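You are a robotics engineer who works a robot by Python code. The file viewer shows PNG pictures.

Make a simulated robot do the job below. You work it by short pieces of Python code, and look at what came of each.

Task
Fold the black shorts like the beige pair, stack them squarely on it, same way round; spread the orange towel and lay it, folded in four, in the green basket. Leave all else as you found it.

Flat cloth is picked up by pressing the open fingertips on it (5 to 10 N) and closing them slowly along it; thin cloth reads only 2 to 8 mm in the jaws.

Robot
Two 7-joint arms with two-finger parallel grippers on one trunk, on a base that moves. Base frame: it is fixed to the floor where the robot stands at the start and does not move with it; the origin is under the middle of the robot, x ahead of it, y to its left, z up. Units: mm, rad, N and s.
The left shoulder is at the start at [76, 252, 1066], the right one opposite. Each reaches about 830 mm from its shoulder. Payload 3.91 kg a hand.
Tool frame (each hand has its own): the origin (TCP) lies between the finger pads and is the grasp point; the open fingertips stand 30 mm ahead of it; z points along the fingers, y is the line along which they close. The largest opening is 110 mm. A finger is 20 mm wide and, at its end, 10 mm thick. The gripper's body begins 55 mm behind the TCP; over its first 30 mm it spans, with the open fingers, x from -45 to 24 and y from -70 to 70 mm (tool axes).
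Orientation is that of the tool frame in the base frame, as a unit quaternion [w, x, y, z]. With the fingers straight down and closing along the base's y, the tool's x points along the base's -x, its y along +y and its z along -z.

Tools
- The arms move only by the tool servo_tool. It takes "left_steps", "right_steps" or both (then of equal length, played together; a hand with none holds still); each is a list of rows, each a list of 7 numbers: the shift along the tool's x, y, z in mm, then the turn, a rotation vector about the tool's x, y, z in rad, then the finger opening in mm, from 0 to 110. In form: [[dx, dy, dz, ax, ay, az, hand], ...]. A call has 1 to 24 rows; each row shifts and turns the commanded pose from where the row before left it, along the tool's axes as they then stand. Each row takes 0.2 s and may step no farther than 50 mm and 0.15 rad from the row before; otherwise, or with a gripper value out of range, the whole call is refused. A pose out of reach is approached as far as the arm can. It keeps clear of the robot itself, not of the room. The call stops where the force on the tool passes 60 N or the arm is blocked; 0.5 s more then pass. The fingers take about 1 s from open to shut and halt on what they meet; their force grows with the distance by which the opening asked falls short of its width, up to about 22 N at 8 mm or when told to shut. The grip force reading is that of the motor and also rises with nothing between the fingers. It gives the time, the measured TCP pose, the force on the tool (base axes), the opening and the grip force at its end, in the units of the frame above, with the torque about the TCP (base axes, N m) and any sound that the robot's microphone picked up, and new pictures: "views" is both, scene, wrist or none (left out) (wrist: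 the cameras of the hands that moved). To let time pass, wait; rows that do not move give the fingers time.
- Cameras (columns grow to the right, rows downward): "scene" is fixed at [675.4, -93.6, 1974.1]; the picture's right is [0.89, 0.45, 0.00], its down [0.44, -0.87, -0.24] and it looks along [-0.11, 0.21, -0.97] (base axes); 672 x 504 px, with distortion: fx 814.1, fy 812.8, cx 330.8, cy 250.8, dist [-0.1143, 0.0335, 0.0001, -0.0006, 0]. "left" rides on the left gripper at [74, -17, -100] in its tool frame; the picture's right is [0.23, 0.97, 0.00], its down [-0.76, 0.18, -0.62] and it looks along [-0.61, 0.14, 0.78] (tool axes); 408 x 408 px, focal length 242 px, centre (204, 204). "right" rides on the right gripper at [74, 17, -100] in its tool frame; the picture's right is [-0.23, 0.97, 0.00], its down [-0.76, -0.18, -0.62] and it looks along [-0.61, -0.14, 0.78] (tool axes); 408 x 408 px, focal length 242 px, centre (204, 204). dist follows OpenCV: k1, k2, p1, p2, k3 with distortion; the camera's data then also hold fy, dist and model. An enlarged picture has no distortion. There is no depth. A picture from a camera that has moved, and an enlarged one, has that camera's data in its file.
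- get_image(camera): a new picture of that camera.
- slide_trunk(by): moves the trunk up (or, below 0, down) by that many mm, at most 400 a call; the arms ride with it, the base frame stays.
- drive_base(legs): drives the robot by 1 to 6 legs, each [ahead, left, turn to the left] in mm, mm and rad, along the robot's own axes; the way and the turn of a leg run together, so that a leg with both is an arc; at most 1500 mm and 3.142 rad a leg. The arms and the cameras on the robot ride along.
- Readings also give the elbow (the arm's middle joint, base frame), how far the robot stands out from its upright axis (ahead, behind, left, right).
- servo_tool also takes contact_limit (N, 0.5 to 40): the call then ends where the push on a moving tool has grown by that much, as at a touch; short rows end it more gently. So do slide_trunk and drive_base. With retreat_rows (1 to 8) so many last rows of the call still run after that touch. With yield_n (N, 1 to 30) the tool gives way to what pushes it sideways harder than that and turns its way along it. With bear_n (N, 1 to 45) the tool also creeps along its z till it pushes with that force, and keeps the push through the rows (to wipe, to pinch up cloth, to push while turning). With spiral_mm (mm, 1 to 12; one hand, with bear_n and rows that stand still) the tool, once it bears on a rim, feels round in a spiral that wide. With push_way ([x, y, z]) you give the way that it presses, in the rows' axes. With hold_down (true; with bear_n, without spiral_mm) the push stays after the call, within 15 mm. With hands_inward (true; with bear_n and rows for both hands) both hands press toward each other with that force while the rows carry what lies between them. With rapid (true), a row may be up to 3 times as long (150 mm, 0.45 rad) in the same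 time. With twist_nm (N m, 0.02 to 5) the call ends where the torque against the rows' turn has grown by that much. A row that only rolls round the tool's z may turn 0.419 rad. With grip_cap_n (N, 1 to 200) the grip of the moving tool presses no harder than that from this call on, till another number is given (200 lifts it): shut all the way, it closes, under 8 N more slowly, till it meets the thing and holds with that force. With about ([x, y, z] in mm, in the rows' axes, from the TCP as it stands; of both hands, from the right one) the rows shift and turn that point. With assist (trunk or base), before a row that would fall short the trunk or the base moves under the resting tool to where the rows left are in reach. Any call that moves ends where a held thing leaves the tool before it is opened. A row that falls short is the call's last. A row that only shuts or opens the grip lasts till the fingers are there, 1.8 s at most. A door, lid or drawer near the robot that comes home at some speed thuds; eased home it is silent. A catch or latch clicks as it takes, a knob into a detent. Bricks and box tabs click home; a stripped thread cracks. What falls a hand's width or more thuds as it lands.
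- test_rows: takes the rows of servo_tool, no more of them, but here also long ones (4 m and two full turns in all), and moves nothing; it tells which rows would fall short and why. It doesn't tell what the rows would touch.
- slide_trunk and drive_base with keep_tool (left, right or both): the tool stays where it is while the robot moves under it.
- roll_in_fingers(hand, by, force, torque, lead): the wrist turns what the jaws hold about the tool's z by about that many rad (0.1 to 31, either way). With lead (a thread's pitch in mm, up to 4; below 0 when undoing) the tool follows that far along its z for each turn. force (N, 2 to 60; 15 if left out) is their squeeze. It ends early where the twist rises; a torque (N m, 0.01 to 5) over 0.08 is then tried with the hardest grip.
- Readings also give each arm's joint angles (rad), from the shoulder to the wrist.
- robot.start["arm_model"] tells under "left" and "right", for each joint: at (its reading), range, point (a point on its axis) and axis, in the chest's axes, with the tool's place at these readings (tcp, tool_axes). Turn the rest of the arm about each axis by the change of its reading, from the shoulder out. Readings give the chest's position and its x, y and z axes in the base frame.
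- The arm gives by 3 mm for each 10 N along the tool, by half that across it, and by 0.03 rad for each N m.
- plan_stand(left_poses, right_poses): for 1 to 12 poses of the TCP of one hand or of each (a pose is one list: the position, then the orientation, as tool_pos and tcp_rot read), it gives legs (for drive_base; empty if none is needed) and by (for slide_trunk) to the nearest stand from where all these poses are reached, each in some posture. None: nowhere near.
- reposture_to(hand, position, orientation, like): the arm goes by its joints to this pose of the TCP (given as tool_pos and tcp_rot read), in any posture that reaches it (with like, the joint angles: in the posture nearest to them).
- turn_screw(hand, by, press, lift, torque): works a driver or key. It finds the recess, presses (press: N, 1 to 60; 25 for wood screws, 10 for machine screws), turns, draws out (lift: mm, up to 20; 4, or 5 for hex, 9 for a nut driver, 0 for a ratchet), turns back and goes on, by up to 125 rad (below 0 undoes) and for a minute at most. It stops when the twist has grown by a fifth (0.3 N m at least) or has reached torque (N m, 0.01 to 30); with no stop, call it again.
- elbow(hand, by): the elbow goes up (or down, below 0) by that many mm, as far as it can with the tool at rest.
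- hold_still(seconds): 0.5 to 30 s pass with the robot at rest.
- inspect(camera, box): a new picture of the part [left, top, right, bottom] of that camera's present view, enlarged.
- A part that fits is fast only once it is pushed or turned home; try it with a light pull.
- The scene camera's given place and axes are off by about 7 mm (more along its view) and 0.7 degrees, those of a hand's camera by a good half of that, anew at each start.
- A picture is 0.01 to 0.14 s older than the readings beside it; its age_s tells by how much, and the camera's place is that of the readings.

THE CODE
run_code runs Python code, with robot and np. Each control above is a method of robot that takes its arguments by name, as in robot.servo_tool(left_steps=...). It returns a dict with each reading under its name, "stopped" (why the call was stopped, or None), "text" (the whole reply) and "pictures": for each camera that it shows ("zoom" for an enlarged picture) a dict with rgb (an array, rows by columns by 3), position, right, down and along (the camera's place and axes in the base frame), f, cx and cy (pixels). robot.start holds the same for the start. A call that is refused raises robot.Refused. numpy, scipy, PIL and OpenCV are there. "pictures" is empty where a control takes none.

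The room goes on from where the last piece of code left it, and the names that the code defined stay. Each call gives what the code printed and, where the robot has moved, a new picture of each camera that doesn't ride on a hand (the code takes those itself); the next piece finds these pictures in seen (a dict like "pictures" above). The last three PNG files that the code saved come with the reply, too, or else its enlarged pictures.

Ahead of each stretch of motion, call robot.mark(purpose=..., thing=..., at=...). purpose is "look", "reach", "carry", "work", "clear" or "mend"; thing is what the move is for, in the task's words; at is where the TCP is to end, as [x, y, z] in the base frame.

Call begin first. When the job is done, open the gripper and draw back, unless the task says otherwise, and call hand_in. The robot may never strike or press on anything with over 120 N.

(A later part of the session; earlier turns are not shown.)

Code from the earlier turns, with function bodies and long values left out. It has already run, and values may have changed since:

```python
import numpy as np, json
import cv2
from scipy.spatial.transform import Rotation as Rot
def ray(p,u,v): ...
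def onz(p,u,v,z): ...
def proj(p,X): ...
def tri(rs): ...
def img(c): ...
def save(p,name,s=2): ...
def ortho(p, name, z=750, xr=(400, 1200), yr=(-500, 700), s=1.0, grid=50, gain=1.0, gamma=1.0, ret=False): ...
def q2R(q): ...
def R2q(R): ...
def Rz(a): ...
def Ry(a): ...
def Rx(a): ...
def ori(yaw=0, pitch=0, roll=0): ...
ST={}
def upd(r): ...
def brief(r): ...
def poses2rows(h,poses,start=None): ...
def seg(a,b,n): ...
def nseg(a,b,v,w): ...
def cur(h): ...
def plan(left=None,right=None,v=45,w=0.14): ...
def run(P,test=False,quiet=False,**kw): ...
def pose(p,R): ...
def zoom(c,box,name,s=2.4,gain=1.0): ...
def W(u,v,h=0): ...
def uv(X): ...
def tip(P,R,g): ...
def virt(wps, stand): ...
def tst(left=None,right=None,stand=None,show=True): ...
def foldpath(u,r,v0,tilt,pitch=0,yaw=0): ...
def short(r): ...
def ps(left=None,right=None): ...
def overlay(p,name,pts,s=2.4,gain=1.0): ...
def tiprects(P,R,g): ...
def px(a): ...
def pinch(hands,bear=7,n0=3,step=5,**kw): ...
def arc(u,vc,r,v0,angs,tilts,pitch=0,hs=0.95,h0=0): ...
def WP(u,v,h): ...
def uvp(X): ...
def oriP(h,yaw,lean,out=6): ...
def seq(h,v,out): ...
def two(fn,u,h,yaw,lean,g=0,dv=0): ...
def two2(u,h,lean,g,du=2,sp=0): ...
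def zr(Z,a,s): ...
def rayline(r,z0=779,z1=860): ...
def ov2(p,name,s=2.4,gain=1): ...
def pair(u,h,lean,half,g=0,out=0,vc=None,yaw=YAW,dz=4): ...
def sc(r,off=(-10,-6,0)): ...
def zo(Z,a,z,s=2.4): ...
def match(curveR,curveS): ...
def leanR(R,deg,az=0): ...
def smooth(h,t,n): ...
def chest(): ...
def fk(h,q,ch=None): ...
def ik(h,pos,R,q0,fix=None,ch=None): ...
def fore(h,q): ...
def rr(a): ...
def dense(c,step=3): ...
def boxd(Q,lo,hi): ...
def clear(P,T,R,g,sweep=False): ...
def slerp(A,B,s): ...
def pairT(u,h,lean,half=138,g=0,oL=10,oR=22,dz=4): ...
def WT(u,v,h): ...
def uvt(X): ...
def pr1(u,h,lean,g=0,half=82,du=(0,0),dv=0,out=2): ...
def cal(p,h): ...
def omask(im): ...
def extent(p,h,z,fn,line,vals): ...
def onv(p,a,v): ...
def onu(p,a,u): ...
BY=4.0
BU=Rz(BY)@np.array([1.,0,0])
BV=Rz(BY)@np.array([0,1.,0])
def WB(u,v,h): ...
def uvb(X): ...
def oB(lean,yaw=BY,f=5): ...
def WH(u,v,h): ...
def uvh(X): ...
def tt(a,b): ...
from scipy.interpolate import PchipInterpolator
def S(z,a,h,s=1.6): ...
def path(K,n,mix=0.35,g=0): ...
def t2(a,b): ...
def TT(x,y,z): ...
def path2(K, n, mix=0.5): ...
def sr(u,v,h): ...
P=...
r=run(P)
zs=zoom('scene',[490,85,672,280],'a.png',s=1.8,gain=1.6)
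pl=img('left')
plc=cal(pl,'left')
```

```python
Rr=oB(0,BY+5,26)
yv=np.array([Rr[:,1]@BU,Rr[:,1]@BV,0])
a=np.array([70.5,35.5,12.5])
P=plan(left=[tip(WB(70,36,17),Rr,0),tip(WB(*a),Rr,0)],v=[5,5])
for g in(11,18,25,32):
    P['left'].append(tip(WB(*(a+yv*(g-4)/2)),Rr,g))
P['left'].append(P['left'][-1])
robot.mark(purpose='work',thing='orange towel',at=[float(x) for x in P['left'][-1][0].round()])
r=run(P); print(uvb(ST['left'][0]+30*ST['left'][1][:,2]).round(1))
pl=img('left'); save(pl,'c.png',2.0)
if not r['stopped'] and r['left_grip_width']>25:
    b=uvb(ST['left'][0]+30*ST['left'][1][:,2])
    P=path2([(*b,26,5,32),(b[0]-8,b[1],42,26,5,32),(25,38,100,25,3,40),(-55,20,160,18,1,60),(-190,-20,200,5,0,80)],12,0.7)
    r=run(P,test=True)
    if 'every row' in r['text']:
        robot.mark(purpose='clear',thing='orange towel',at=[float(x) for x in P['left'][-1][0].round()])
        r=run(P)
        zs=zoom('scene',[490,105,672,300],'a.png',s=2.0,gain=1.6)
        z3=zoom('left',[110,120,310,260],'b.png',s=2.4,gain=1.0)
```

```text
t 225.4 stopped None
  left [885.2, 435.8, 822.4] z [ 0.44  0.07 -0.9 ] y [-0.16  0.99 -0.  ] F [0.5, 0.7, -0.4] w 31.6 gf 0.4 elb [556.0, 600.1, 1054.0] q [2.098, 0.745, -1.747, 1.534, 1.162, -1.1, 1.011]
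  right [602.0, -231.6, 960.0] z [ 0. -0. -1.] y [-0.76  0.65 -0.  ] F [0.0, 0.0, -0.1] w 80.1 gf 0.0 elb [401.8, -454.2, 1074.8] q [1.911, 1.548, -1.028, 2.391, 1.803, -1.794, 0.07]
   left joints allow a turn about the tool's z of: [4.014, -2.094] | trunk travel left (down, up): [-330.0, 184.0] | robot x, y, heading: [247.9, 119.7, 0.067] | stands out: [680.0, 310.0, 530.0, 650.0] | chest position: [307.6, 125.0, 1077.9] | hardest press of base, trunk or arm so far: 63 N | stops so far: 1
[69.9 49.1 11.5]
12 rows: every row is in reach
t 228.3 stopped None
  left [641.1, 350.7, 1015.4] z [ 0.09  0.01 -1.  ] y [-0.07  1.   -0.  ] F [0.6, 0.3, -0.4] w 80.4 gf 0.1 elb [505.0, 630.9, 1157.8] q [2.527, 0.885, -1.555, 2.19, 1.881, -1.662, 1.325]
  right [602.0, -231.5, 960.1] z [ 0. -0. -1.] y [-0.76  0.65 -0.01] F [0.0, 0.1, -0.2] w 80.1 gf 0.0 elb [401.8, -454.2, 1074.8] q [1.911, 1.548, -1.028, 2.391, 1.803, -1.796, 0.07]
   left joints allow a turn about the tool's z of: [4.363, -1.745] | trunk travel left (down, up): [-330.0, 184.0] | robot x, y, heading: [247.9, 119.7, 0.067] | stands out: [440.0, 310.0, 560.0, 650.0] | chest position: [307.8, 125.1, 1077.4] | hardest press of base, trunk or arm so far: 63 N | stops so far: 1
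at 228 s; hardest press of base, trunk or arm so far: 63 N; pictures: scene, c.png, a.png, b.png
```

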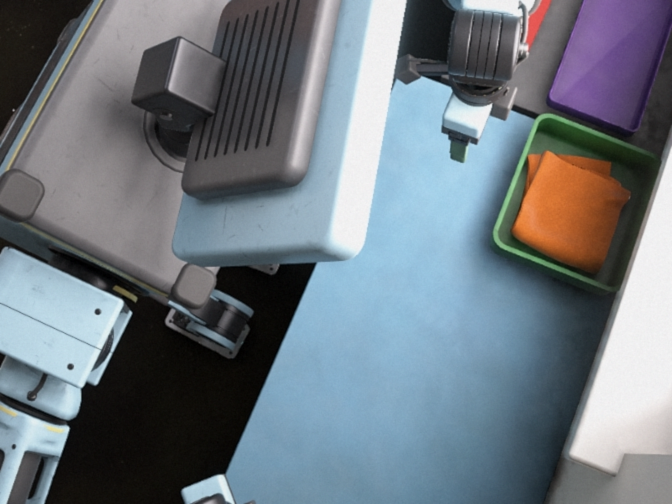

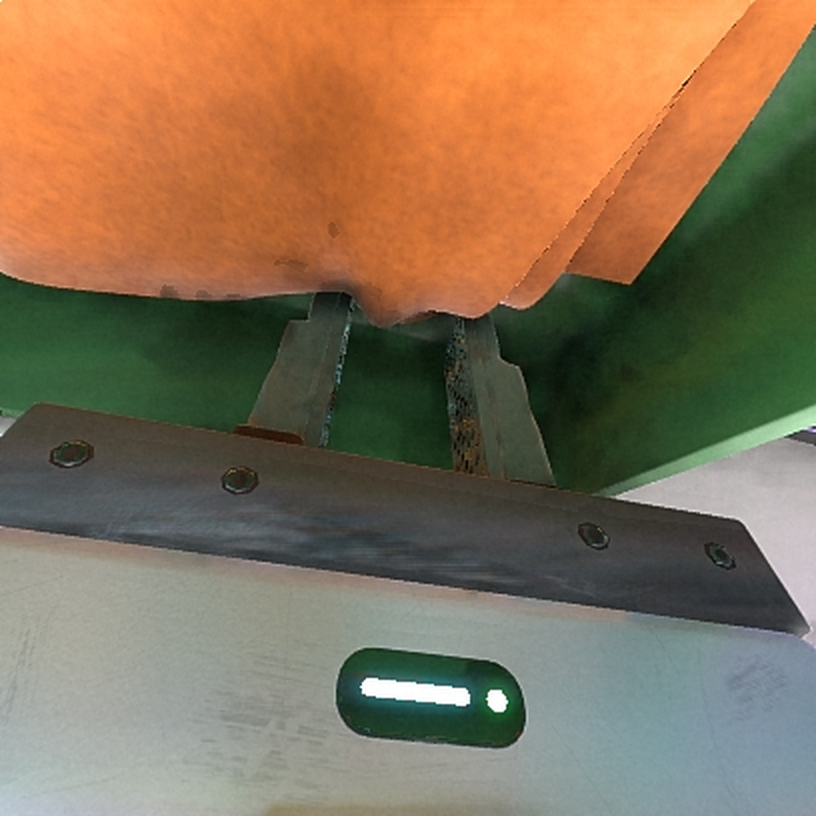

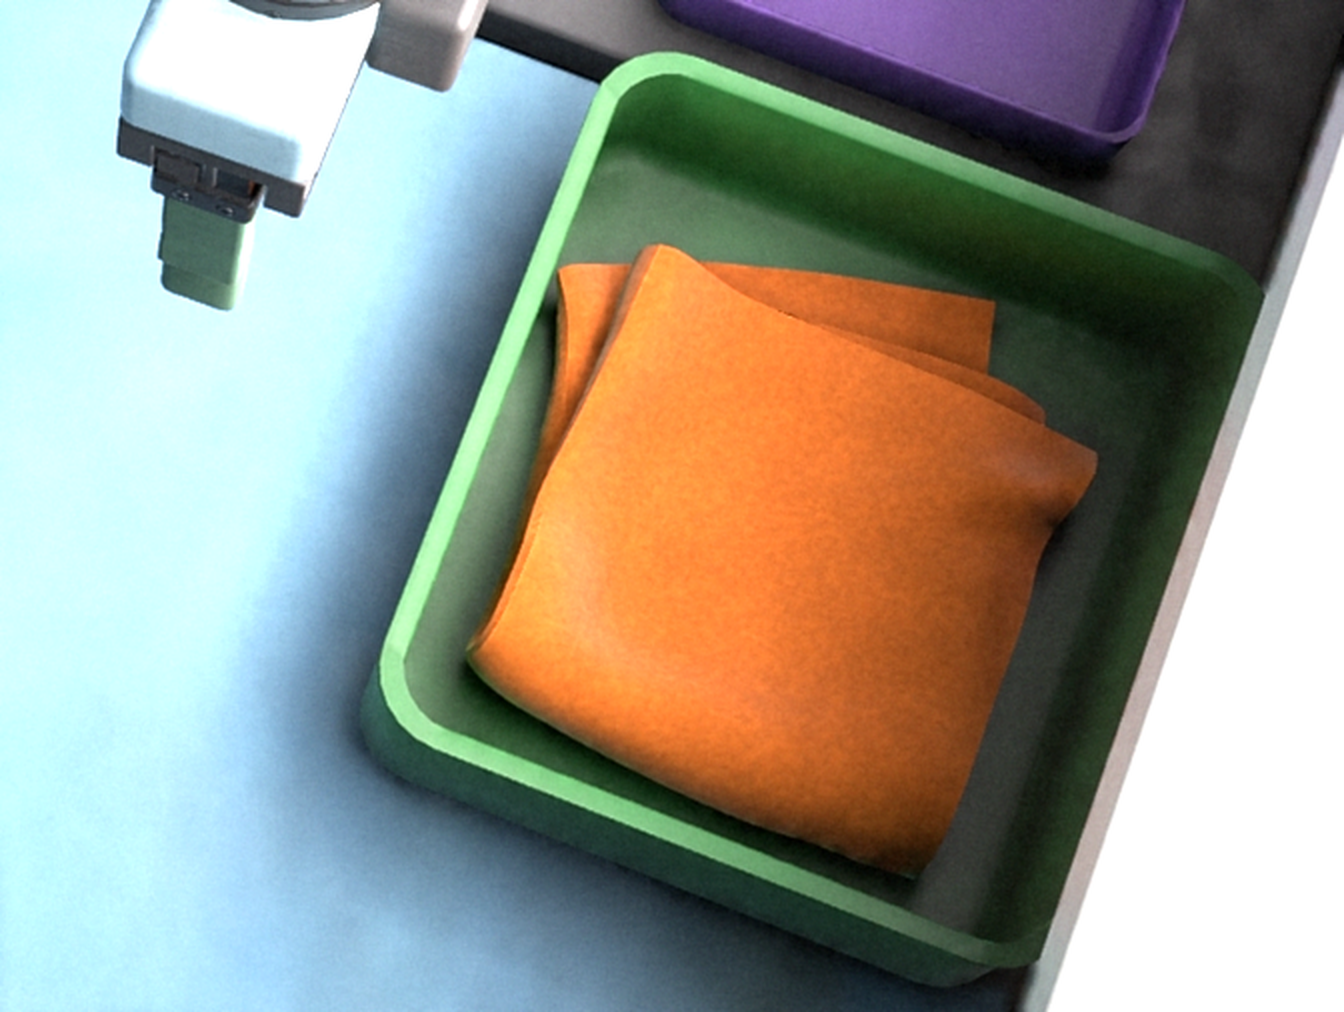

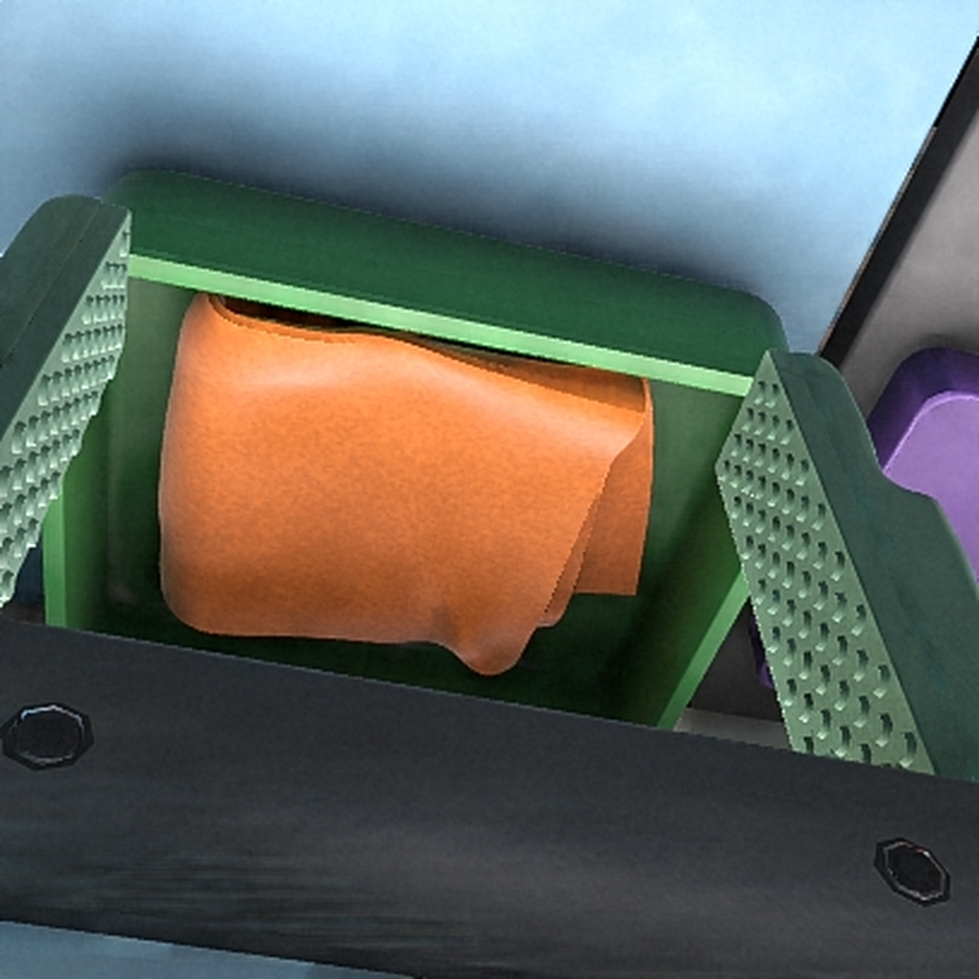

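```python
zs=zoom('scene',[490,105,672,300],'a.png',s=2.0,gain=1.6)
for nm,a,h in [('top near end',(658,245),14),('bot near end',(560,268),8),('L3 far',(995,300),3),('L2 far',(1045,412),6),('L1 far',(1097,455),18),('fold far',(918,877),10),('fold near',(468,657),20),('fold mid',(680,785),14)]:
    print(nm,S(zs,a,h,2.0))
rgb=zs['rgb'].astype(float)
m=((rgb[...,0]>1.35*rgb[...,1])&(rgb[...,0]>2*rgb[...,2])&(rgb[...,0]>35)).astype(np.uint8)
cs,_=cv2.findContours(m,cv2.RETR_EXTERNAL,cv2.CHAIN_APPROX_NONE); c=max(cs,key=cv2.contourArea)[::3,0]
O=np.array([uvb(onz(zs,x,y,794)-np.array([9,5,0]))[:2] for x,y in c],np.float32)
print('area',cv2.contourArea(O)/295**2,'hull',cv2.contourArea(cv2.convexHull(O))/295**2,'rect',cv2.minAreaRect(O))
z2=zoom('scene',[575,150,645,225],'b.png',s=1.8,gain=2.2)
z3=zoom('left',[135,150,255,230],'c.png',s=2.6,gain=1.2)
```

```text
top near end [-66.  74.  14.]
bot near end [-90.  59.   8.]
L3 far [ 36. 103.   3.]
L2 far [60. 73.  6.]
L1 far [76. 61. 18.]
fold far [ 70. -80.  10.]
fold near [-76. -72.  20.]
fold mid [ -4. -82.  14.]
area 0.2784613950368785 hull 0.2951365068315371 rect ((1.4626617431640625, 3.8021087646484375), (168.2843780517578, 179.7181854248047), 7.903843879699707)
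at 228 s; hardest press of base, trunk or arm so far: 63 N; pictures: a.png, b.png, c.png
```

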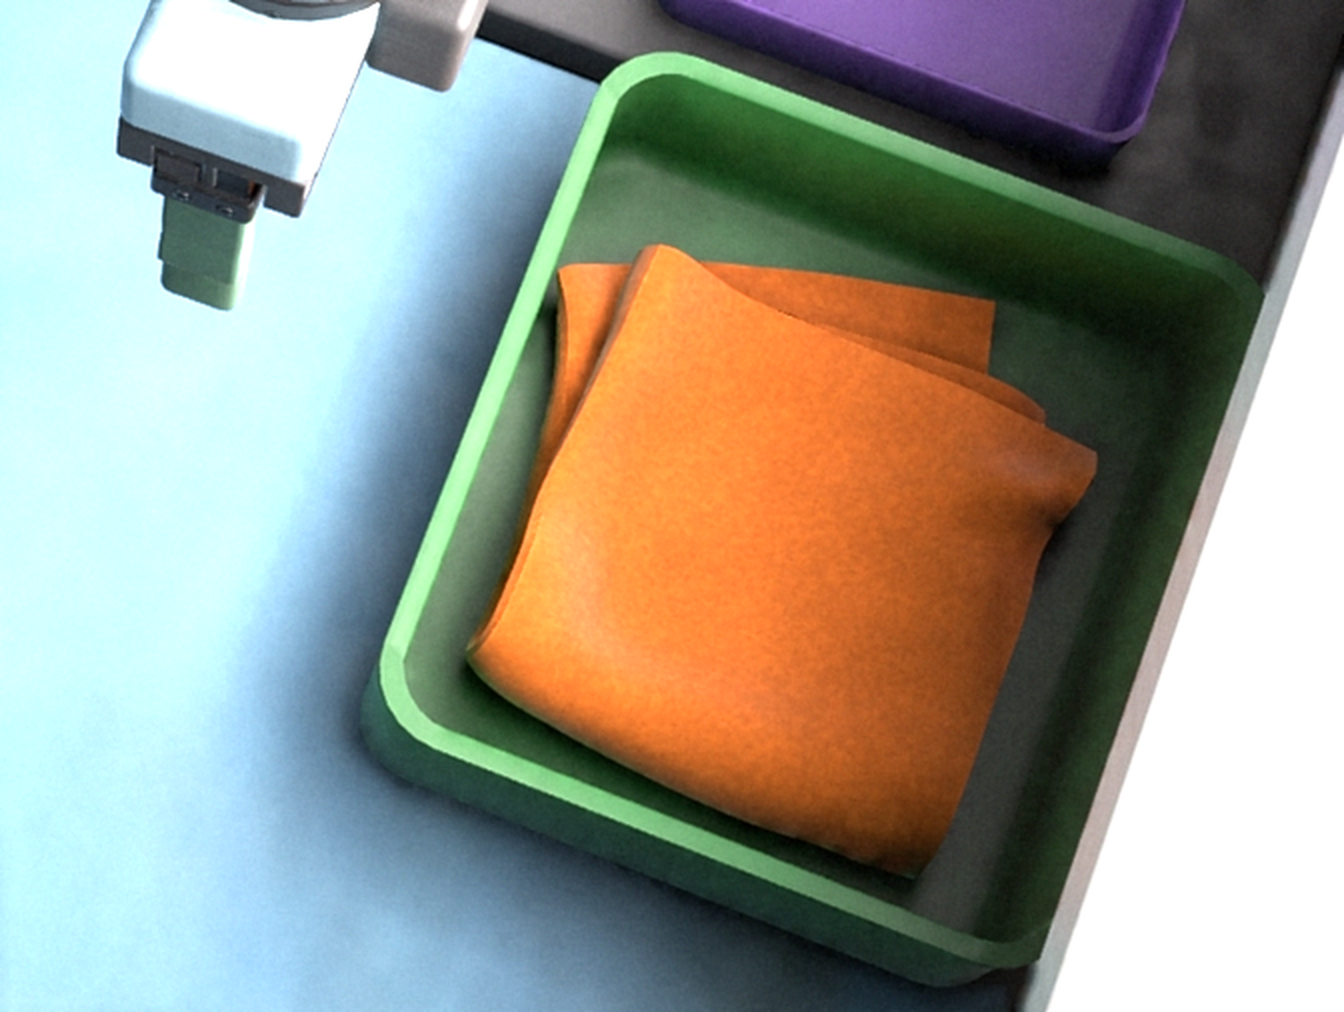

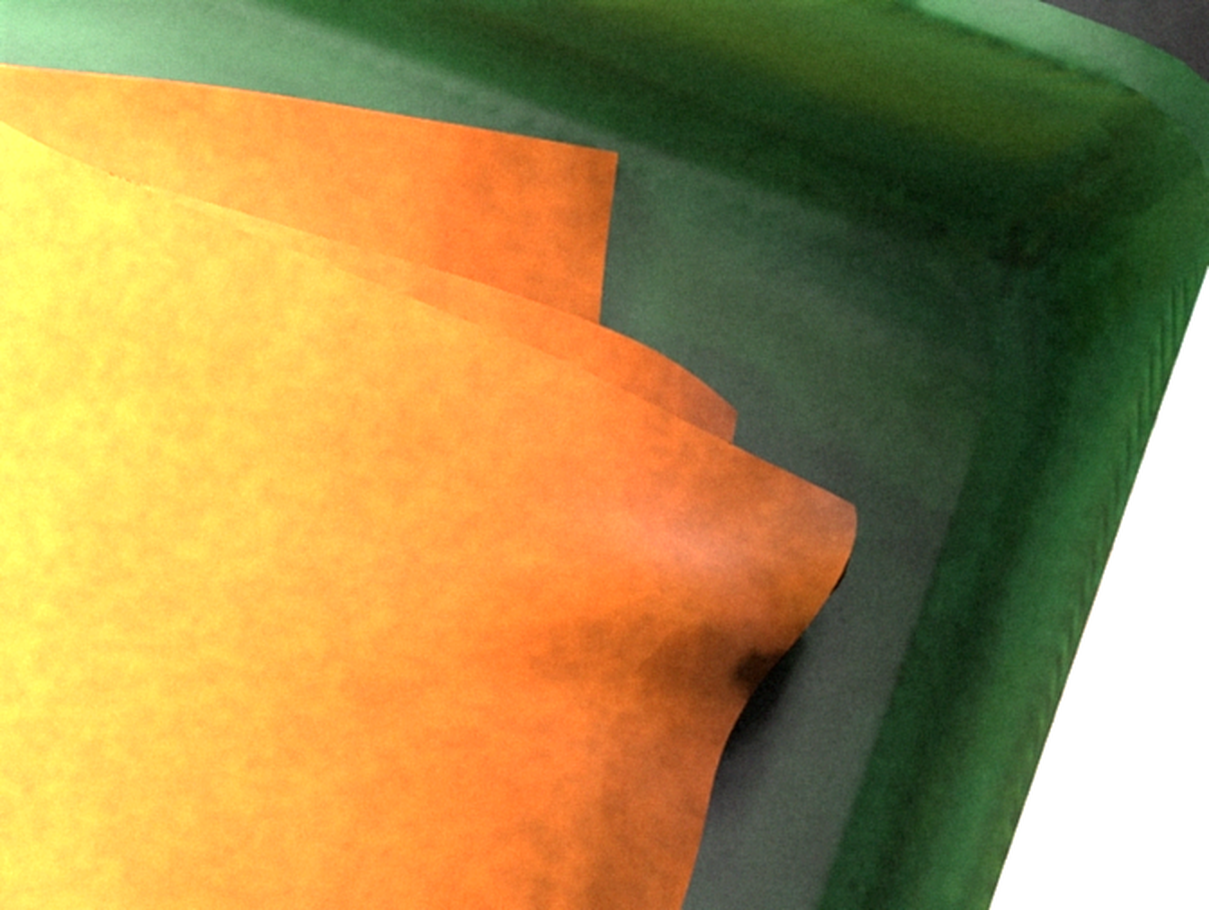

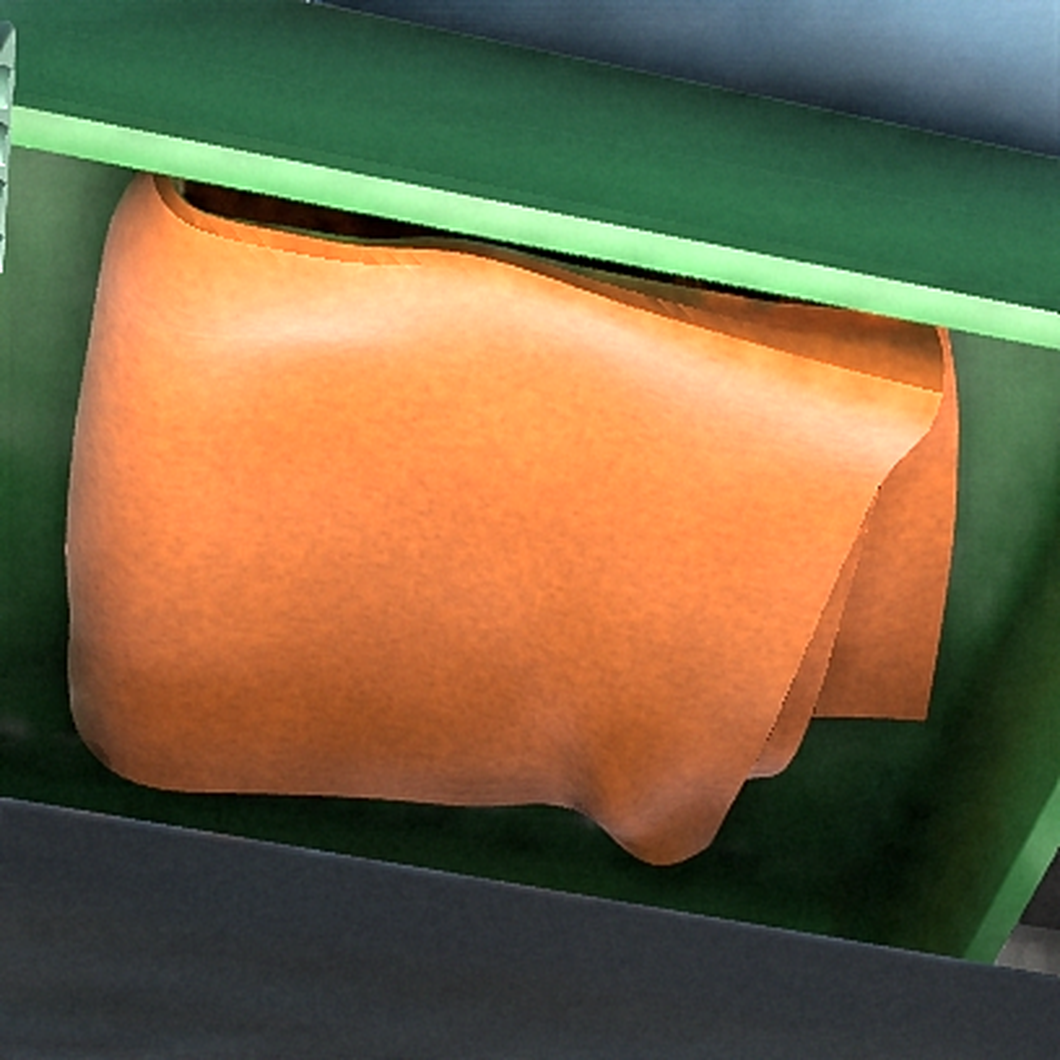

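```python
z3c=cal(z3,'left')
def t3(nm,a,b):
    X,e=tri([sc(ray(zs,a[0]/2,a[1]/2),(-9,-5,0)),ray(z3c,b[0]/2.6,b[1]/2.6)]); print(nm,uvb(X).round(1),np.round(e,1))
t3('top near end',(652,246),(941,393))
t3('L3 far',(995,300),(926,719))
t3('L2 far',(1045,412),(775,775))
t3('L1 hump',(1095,470),(660,865))
t3('junction L2/L3',(988,374),(814,716))
t3('L1/L2 split',(790,316),(879,487))
pts=[np.array([WB(u,v,h)+np.array([9,5,0]) for u,v in q]) for q,h in [([(-100,107),(90,107)],0),([(-92,110),(-92,-100)],0),([(-100,105),(90,105)],58),([(-97,110),(-97,-100)],58)]]
def rect(c,ang,h):
    a=np.radians(ang); e=np.array([np.cos(a),np.sin(a)]); f=np.array([-e[1],e[0]])
    return np.array([WB(*(np.array(c)+i*5*e+j*10*f),h)+np.array([9,5,0]) for i,j in[(-1,-1),(1,-1),(1,1),(-1,1),(-1,-1)]])
pts+=[rect((22,92.5),20,3),rect((-64,60),20,20)]
z5=robot.inspect(camera='scene',box=[515,115,645,215])['pictures']['zoom']
overlay(z5,'a.png',pts,2.2,1.6)
```

```text
top near end [-69.6  65.6  28.8] [1. 1.]
L3 far [ 36.6 103.5  -3.2] [2.2 2.2]
L2 far [62.1 76.  -3.6] [1.4 1.4]
L1 hump [76.8 54.2 16.4] [2.5 2.5]
junction L2/L3 [41.9 79.7 -3.1] [2.3 2.3]
L1/L2 split [-19.5  75.   -6.7] [2.8 2.8]
at 228 s; hardest press of base, trunk or arm so far: 63 N; pictures: a.png
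```

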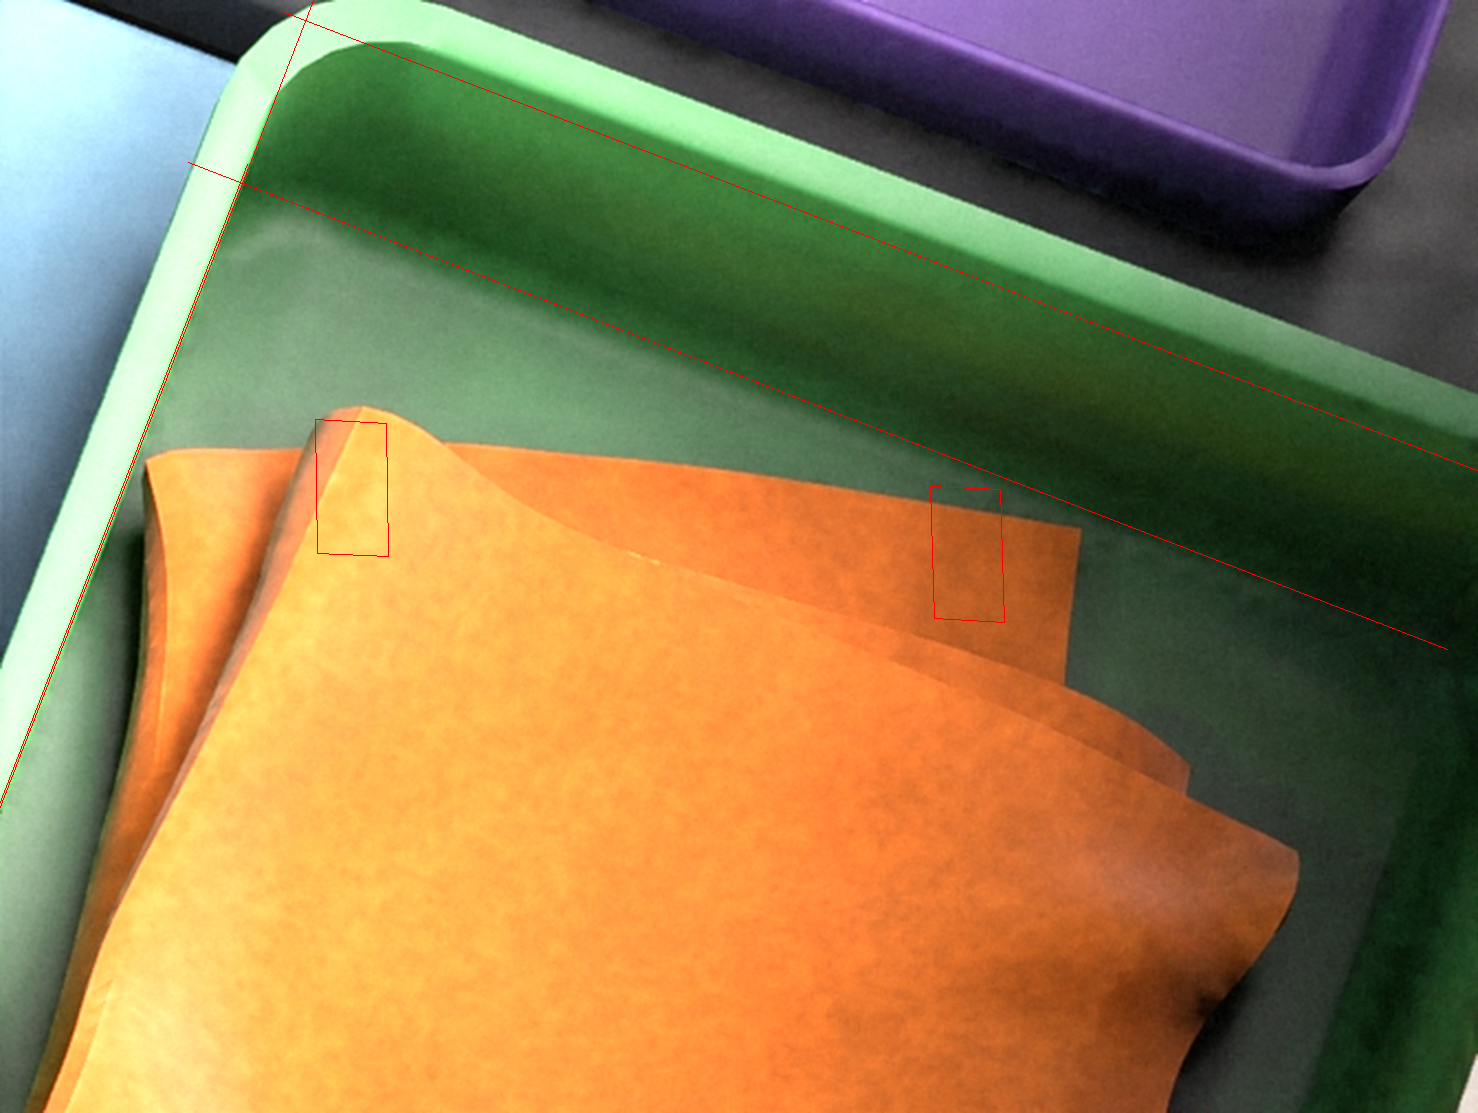

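```python
# finger outline in the tool frame, from an earlier hand picture (opening 32)
p0,R0,_=cur('left'); pc=cal(img('left'),'left')
for a in [(556,372),(585,374),(602,430),(622,437),(645,510),(665,580)]:
    o,d=ray(pc,a[0]/2.4,a[1]/2.4); o=R0.T@(o-p0); d=R0.T@d; X=o+d*(10-o[0])/d[0]; print(a,'thick',round(X[1]-16,1),'from tip',round(30-X[2],1))
def oT(yaw,lean):  # closing axis along u; lean>0: body toward +u
    return Rot.from_rotvec(BV*np.radians(lean)).as_matrix()@ori(BY+yaw,0)
print(oT(-90,8)[:,2].round(2),oT(-90,8)[:,1].round(2))
K=np.array([(-190,-20,200,0,-5,80),(-120,20,170,-45,2,55),(-60,48,105,-85,8,38),(-54,50,50,-90,8,38)],float)
d=np.r_[0,np.cumsum(np.linalg.norm(np.diff(K[:,:3],axis=0),axis=1))]; F=PchipInterpolator(d,K)
n=16; s=np.arange(1,n+1)/n; s=0.75*s+0.25*(0.5-0.5*np.cos(np.pi*s))
P={'left':[tip(WB(*q[:3]),oT(q[3],q[4]),float(q[5])) for q in F(s*d[-1])]}
rows=np.array(poses2rows('left',P['left'])); print(np.linalg.norm(rows[:,3:6],axis=1).round(3))
r=run(P,test=True)
if 'every row' in r['text'] and np.linalg.norm(rows[:,3:6],axis=1).max()<0.15:
    robot.mark(purpose='mend',thing='orange towel',at=[float(x) for x in P['left'][-1][0].round()])
    r=run(P); print(uvb(ST['left'][0]+30*ST['left'][1][:,2]).round(1))
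    zs=zoom('scene',[470,85,672,290],'a.png',s=1.8,gain=1.6)
    pl=img('left'); save(pl,'b.png',2.4)
```

```text
(556, 372) thick 0.6 from tip 2.3
(585, 374) thick 8.4 from tip -0.2
(602, 430) thick 8.9 from tip 25.4
(622, 437) thick 13.2 from tip 26.6
(645, 510) thick 13.2 from tip 50.7
(665, 580) thick 12.8 from tip 67.9
[-0.14 -0.01 -0.99] [ 0.99  0.07 -0.14]
[0.117 0.123 0.13  0.135 0.137 0.138 0.144 0.156 0.151 0.131 0.096 0.053
 0.034 0.026 0.016 0.005]
16 rows: every row is in reach
at 228 s; hardest press of base, trunk or arm so far: 63 N; pictures: scene
```

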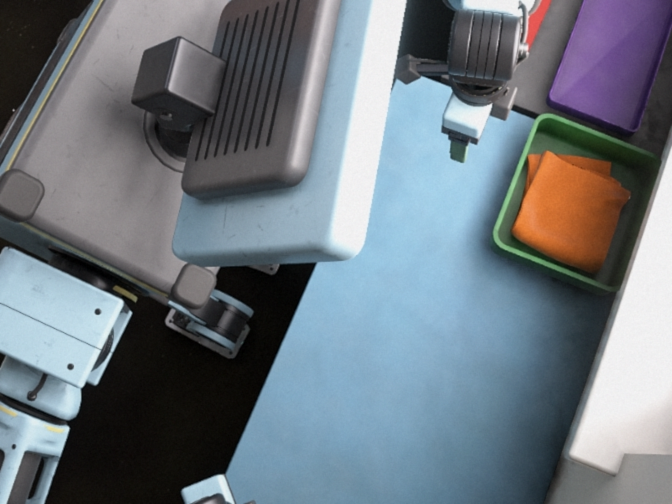

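```python
K=np.array([(-190,-20,200,0,-5,80),(-120,20,170,-38,1,55),(-61,48,105,-76,5,40),(-56,50,50,-90,5,40)],float)
d=np.r_[0,np.cumsum(np.linalg.norm(np.diff(K[:,:3],axis=0),axis=1))]; F=PchipInterpolator(d,K)
n=15; s=np.arange(1,n+1)/n; s=0.75*s+0.25*(0.5-0.5*np.cos(np.pi*s))
P={'left':[tip(WB(*q[:3]),oT(q[3],q[4]),float(q[5])) for q in F(s*d[-1])]}
rows=np.array(poses2rows('left',P['left'])); print(np.linalg.norm(rows[:,3:6],axis=1).round(3))
r=run(P,test=True)
if 'every row' in r['text'] and np.linalg.norm(rows[:,3:6],axis=1).max()<0.15:
    robot.mark(purpose='mend',thing='orange towel',at=[float(x) for x in P['left'][-1][0].round()])
    r=run(P); print(uvb(ST['left'][0]+30*ST['left'][1][:,2]).round(1))
    zs=zoom('scene',[470,85,672,290],'a.png',s=1.8,gain=1.6)
    pl=img('left'); save(pl,'b.png',2.4)
```

```text
[0.102 0.108 0.116 0.122 0.127 0.13  0.137 0.14  0.134 0.12  0.1   0.081
 0.068 0.056 0.045]
15 rows: every row is in reach
t 231.6 stopped None
  left [775.4, 430.0, 862.9] z [-0.09 -0.   -1.  ] y [ 0.99  0.07 -0.09] F [0.6, 0.3, -0.3] w 40.5 gf 0.0 elb [544.2, 612.9, 1067.0] q [2.129, 0.801, -1.62, 1.6, 1.635, -1.588, -0.775]
  right [602.1, -231.5, 960.0] z [ 0. -0. -1.] y [-0.76  0.65 -0.  ] F [0.1, 0.2, -0.1] w 80.1 gf 0.1 elb [400.8, -454.1, 1076.1] q [1.909, 1.548, -1.03, 2.391, 1.799, -1.792, 0.068]
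   left joints allow a turn about the tool's z of: [2.094, -3.665] | trunk travel left (down, up): [-330.0, 184.0] | robot x, y, heading: [247.9, 119.7, 0.067] | stands out: [620.0, 310.0, 540.0, 650.0] | chest position: [307.7, 125.1, 1078.6] | hardest press of base, trunk or arm so far: 63 N | stops so far: 1
[-56.   49.9  49. ]
at 232 s; hardest press of base, trunk or arm so far: 63 N; pictures: scene, a.png, b.png
```

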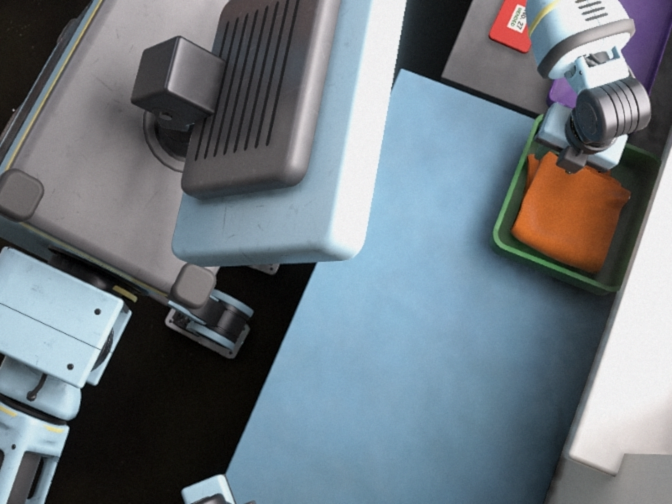

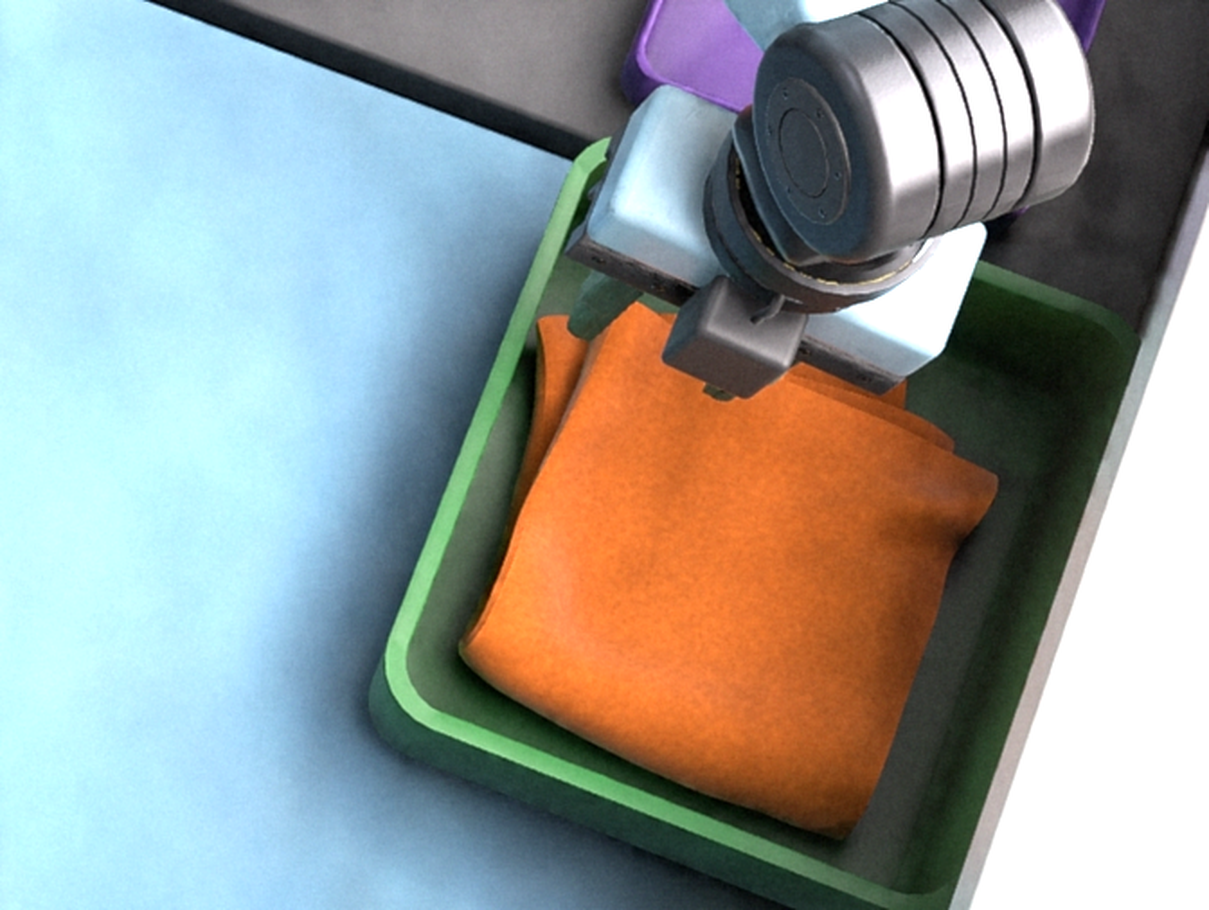

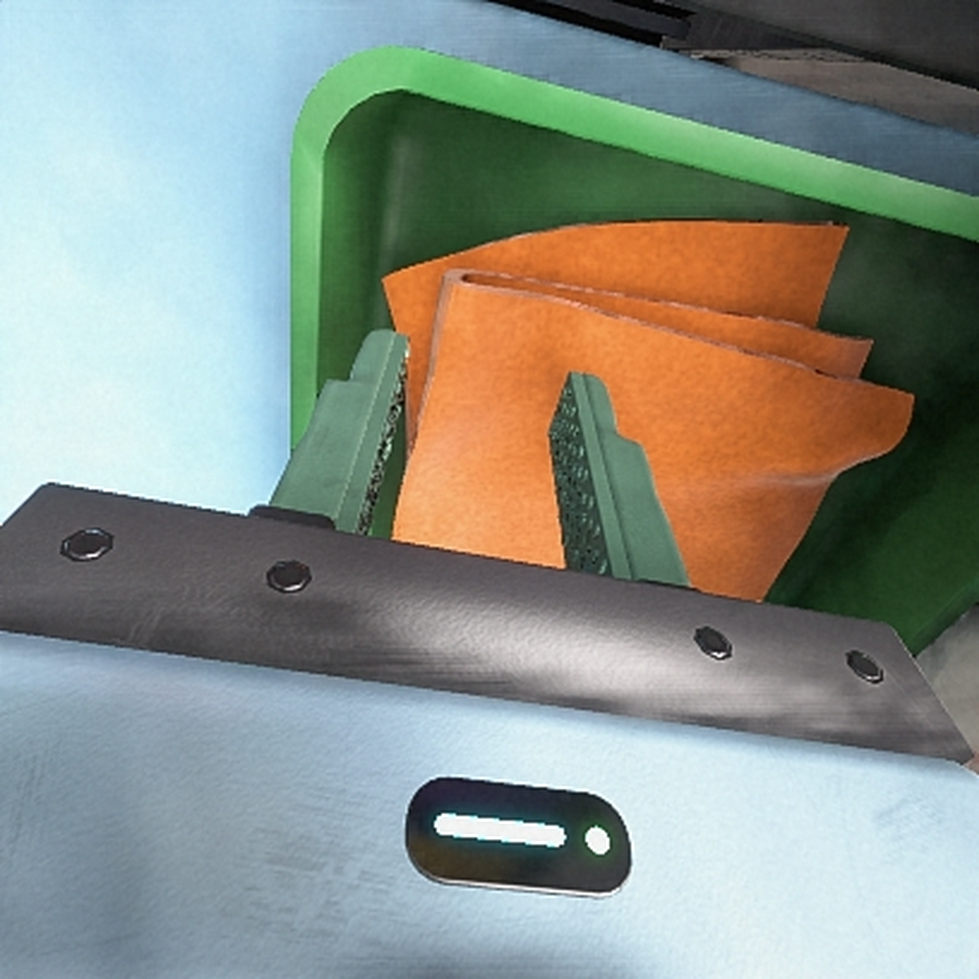

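```python
plc=cal(pl,'left')
for nm,s_,b in [('top near end',(-66,74,14),(458,270)),('bot near end',(-90,59,8),(384,277)),('L3 far',(36,103,3),(848,227)),('L2 far',(60,73,6),(872,340)),('L1 far',(76,61,18),(913,395))]:
    X,e=tri([sr(*s_),ray(plc,b[0]/2.4,b[1]/2.4)]); print(nm,uvb(X).round(1),np.round(e,1))
# profile of the upper half's end edge: scene pixels of z5 (2.2x) against the edge line in the hand picture
def prof(pts,line):
    line=np.array(line,float); L=np.vstack([np.linspace(line[i],line[i+1],40) for i in range(len(line)-1)])
    for a in pts:
        r1=sc(ray(z5,a[0]/2.2,a[1]/2.2),(-9,-5,0))
        best=min((tri([r1,ray(plc,b[0]/2.4,b[1]/2.4)]) for b in L),key=lambda t:t[1][0]); print(a,uvb(best[0]).round(1),round(best[1][0],1))
prof([(400,417),(445,445),(500,490),(560,527),(630,552),(800,622),(1000,710)],[(462,283),(520,290),(570,302),(620,320),(700,345),(800,370),(913,395)])
print('L3 edge'); prof([(200,452),(280,449),(450,443),(600,457),(800,482)],[(384,277),(430,260),(480,245),(540,231),(620,224),(720,222),(848,227)])
z3=zoom('left',[145,75,300,190],'b.png',s=2.6,gain=1.0)
```

```text
top near end [-68.1  69.9  23.3] [1.1 1.1]
bot near end [-90.6  58.2  10.2] [0.5 0.5]
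L3 far [ 34.5 102.6   1.2] [2. 2.]
L2 far [60.2 74.9 -0. ] [1.3 1.3]
L1 far [77.2 64.5  8.3] [1.3 1.3]
(400, 417) [-62.   69.2  27.4] 0.0
(445, 445) [-54.5  69.2  24.2] 0.1
(500, 490) [-44.5  68.1  19.3] 0.1
(560, 527) [-34.5  67.3  16.9] 0.0
(630, 552) [-24.5  66.9  18.4] 0.1
(800, 622) [ 0.6 66.  19.2] 0.1
(1000, 710) [31.  65.5 17. ] 0.1
L3 edge
(200, 452) [-84.   62.3   7.4] 0.0
(280, 449) [-73.5  68.2   5.1] 0.0
(450, 443) [-51.3  79.5   3.1] 0.0
(600, 457) [-30.4  86.6   1.5] 0.1
(800, 482) [-2.9 94.2  1.4] 0.1
at 232 s; hardest press of base, trunk or arm so far: 63 N; pictures: b.png
```

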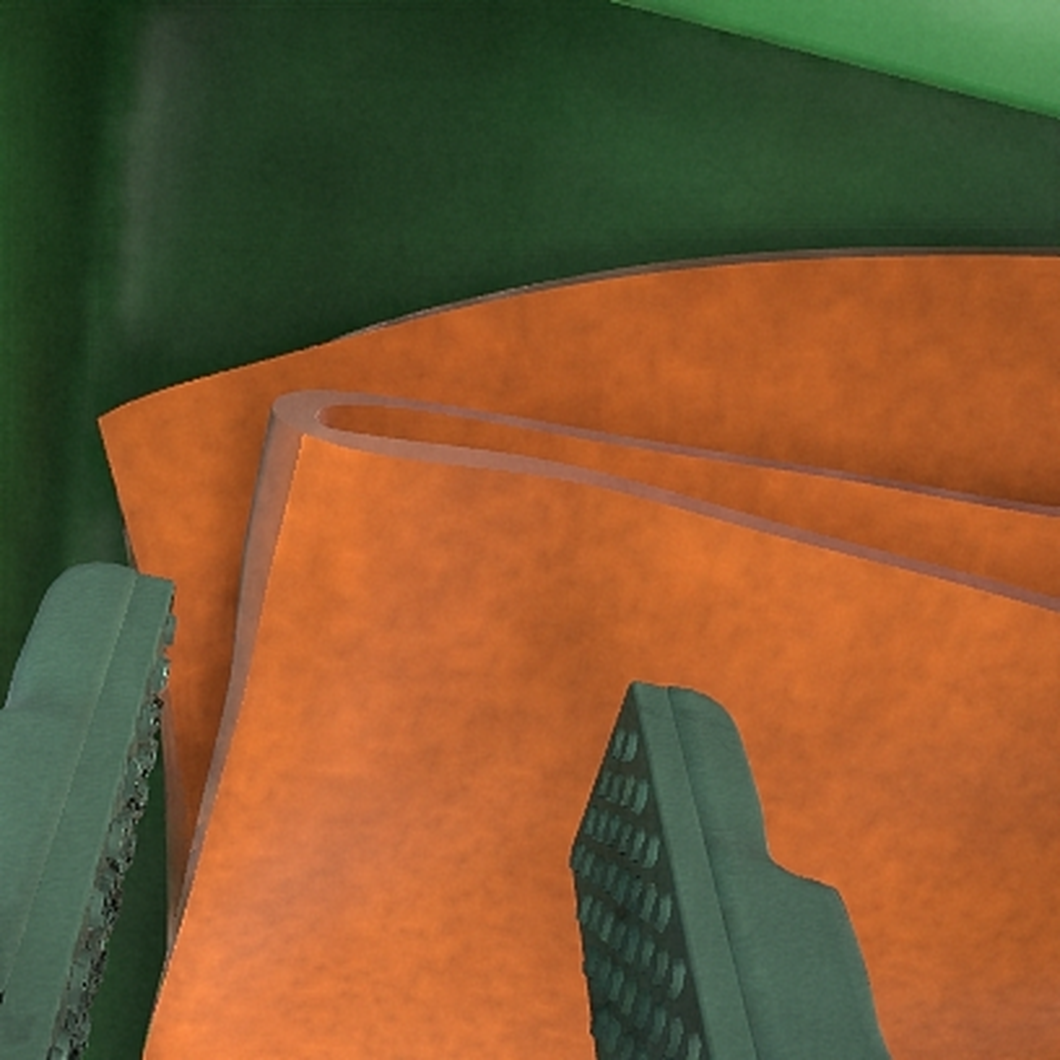

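```python
Rg=oT(-90,2)
P=plan(left=[tip(WB(-56,53,26),Rg,40),tip(WB(-56,54,14.5),Rg,40)],v=[13,7])
robot.mark(purpose='reach',thing='orange towel',at=[float(x) for x in P['left'][-1][0].round()])
r=run(P); print(uvb(ST['left'][0]+30*ST['left'][1][:,2]).round(1))
pl=img('left'); save(pl,'c.png',2.0)
if not r['stopped'] and np.linalg.norm(r['left_force'])<4:
    a=uvb(ST['left'][0]+30*ST['left'][1][:,2]); Rg=ST['left'][1]
    W_=[tip(WB(a[0]-13*(i+1)/5,a[1],a[2]),Rg,g) for i,g in enumerate((34,28,21,14,7))]
    W_+=[(W_[-1][0],Rg,0)]*2
    robot.mark(purpose='work',thing='orange towel',at=[float(x) for x in W_[-1][0].round()])
    r=run({'left':W_}); print(uvb(ST['left'][0]+30*ST['left'][1][:,2]).round(1))
zs=zoom('scene',[470,85,672,290],'a.png',s=1.8,gain=1.6)
pl=img('left'); save(pl,'b.png',2.4)
```

```text
t 232.6 stopped None
  left [773.2, 433.7, 829.6] z [-0.03 -0.01 -1.  ] y [ 1.    0.07 -0.03] F [0.6, -0.4, 1.7] w 40.5 gf 0.1 elb [535.0, 620.9, 1055.0] q [2.086, 0.836, -1.655, 1.651, 1.562, -1.477, -0.757]
  right [601.9, -231.6, 960.1] z [ 0. -0. -1.] y [-0.76  0.65 -0.  ] F [0.0, 0.2, -0.1] w 80.1 gf 0.0 elb [400.8, -454.1, 1076.1] q [1.909, 1.548, -1.03, 2.391, 1.801, -1.794, 0.07]
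   left joints allow a turn about the tool's z of: [2.094, -3.665] | trunk travel left (down, up): [-330.0, 184.0] | robot x, y, heading: [247.9, 119.7, 0.067] | stands out: [600.0, 310.0, 550.0, 650.0] | chest position: [307.6, 125.0, 1078.3] | hardest press of base, trunk or arm so far: 63 N | stops so far: 1
[-56.2  53.5  15.6]
t 239.2 stopped None
  left [760.5, 432.9, 828.9] z [-0.03 -0.   -1.  ] y [ 1.    0.07 -0.03] F [1.1, 0.3, 1.7] w 8.3 gf 3.4 elb [528.9, 627.0, 1055.0] q [2.084, 0.862, -1.655, 1.71, 1.55, -1.48, -0.723]
  right [601.9, -231.6, 960.0] z [ 0. -0. -1.] y [-0.76  0.65 -0.  ] F [0.1, 0.2, 0.0] w 80.1 gf 0.0 elb [401.1, -454.1, 1075.1] q [1.909, 1.548, -1.03, 2.391, 1.801, -1.794, 0.07]
   left joints allow a turn about the tool's z of: [2.269, -3.665] | trunk travel left (down, up): [-330.0, 184.0] | robot x, y, heading: [247.9, 119.7, 0.067] | stands out: [590.0, 310.0, 560.0, 650.0] | chest position: [307.6, 124.9, 1078.3] | hardest press of base, trunk or arm so far: 63 N | stops so far: 1
[-68.9  53.8  14.9]
at 239 s; hardest press of base, trunk or arm so far: 63 N; pictures: scene, c.png, a.png, b.png
```

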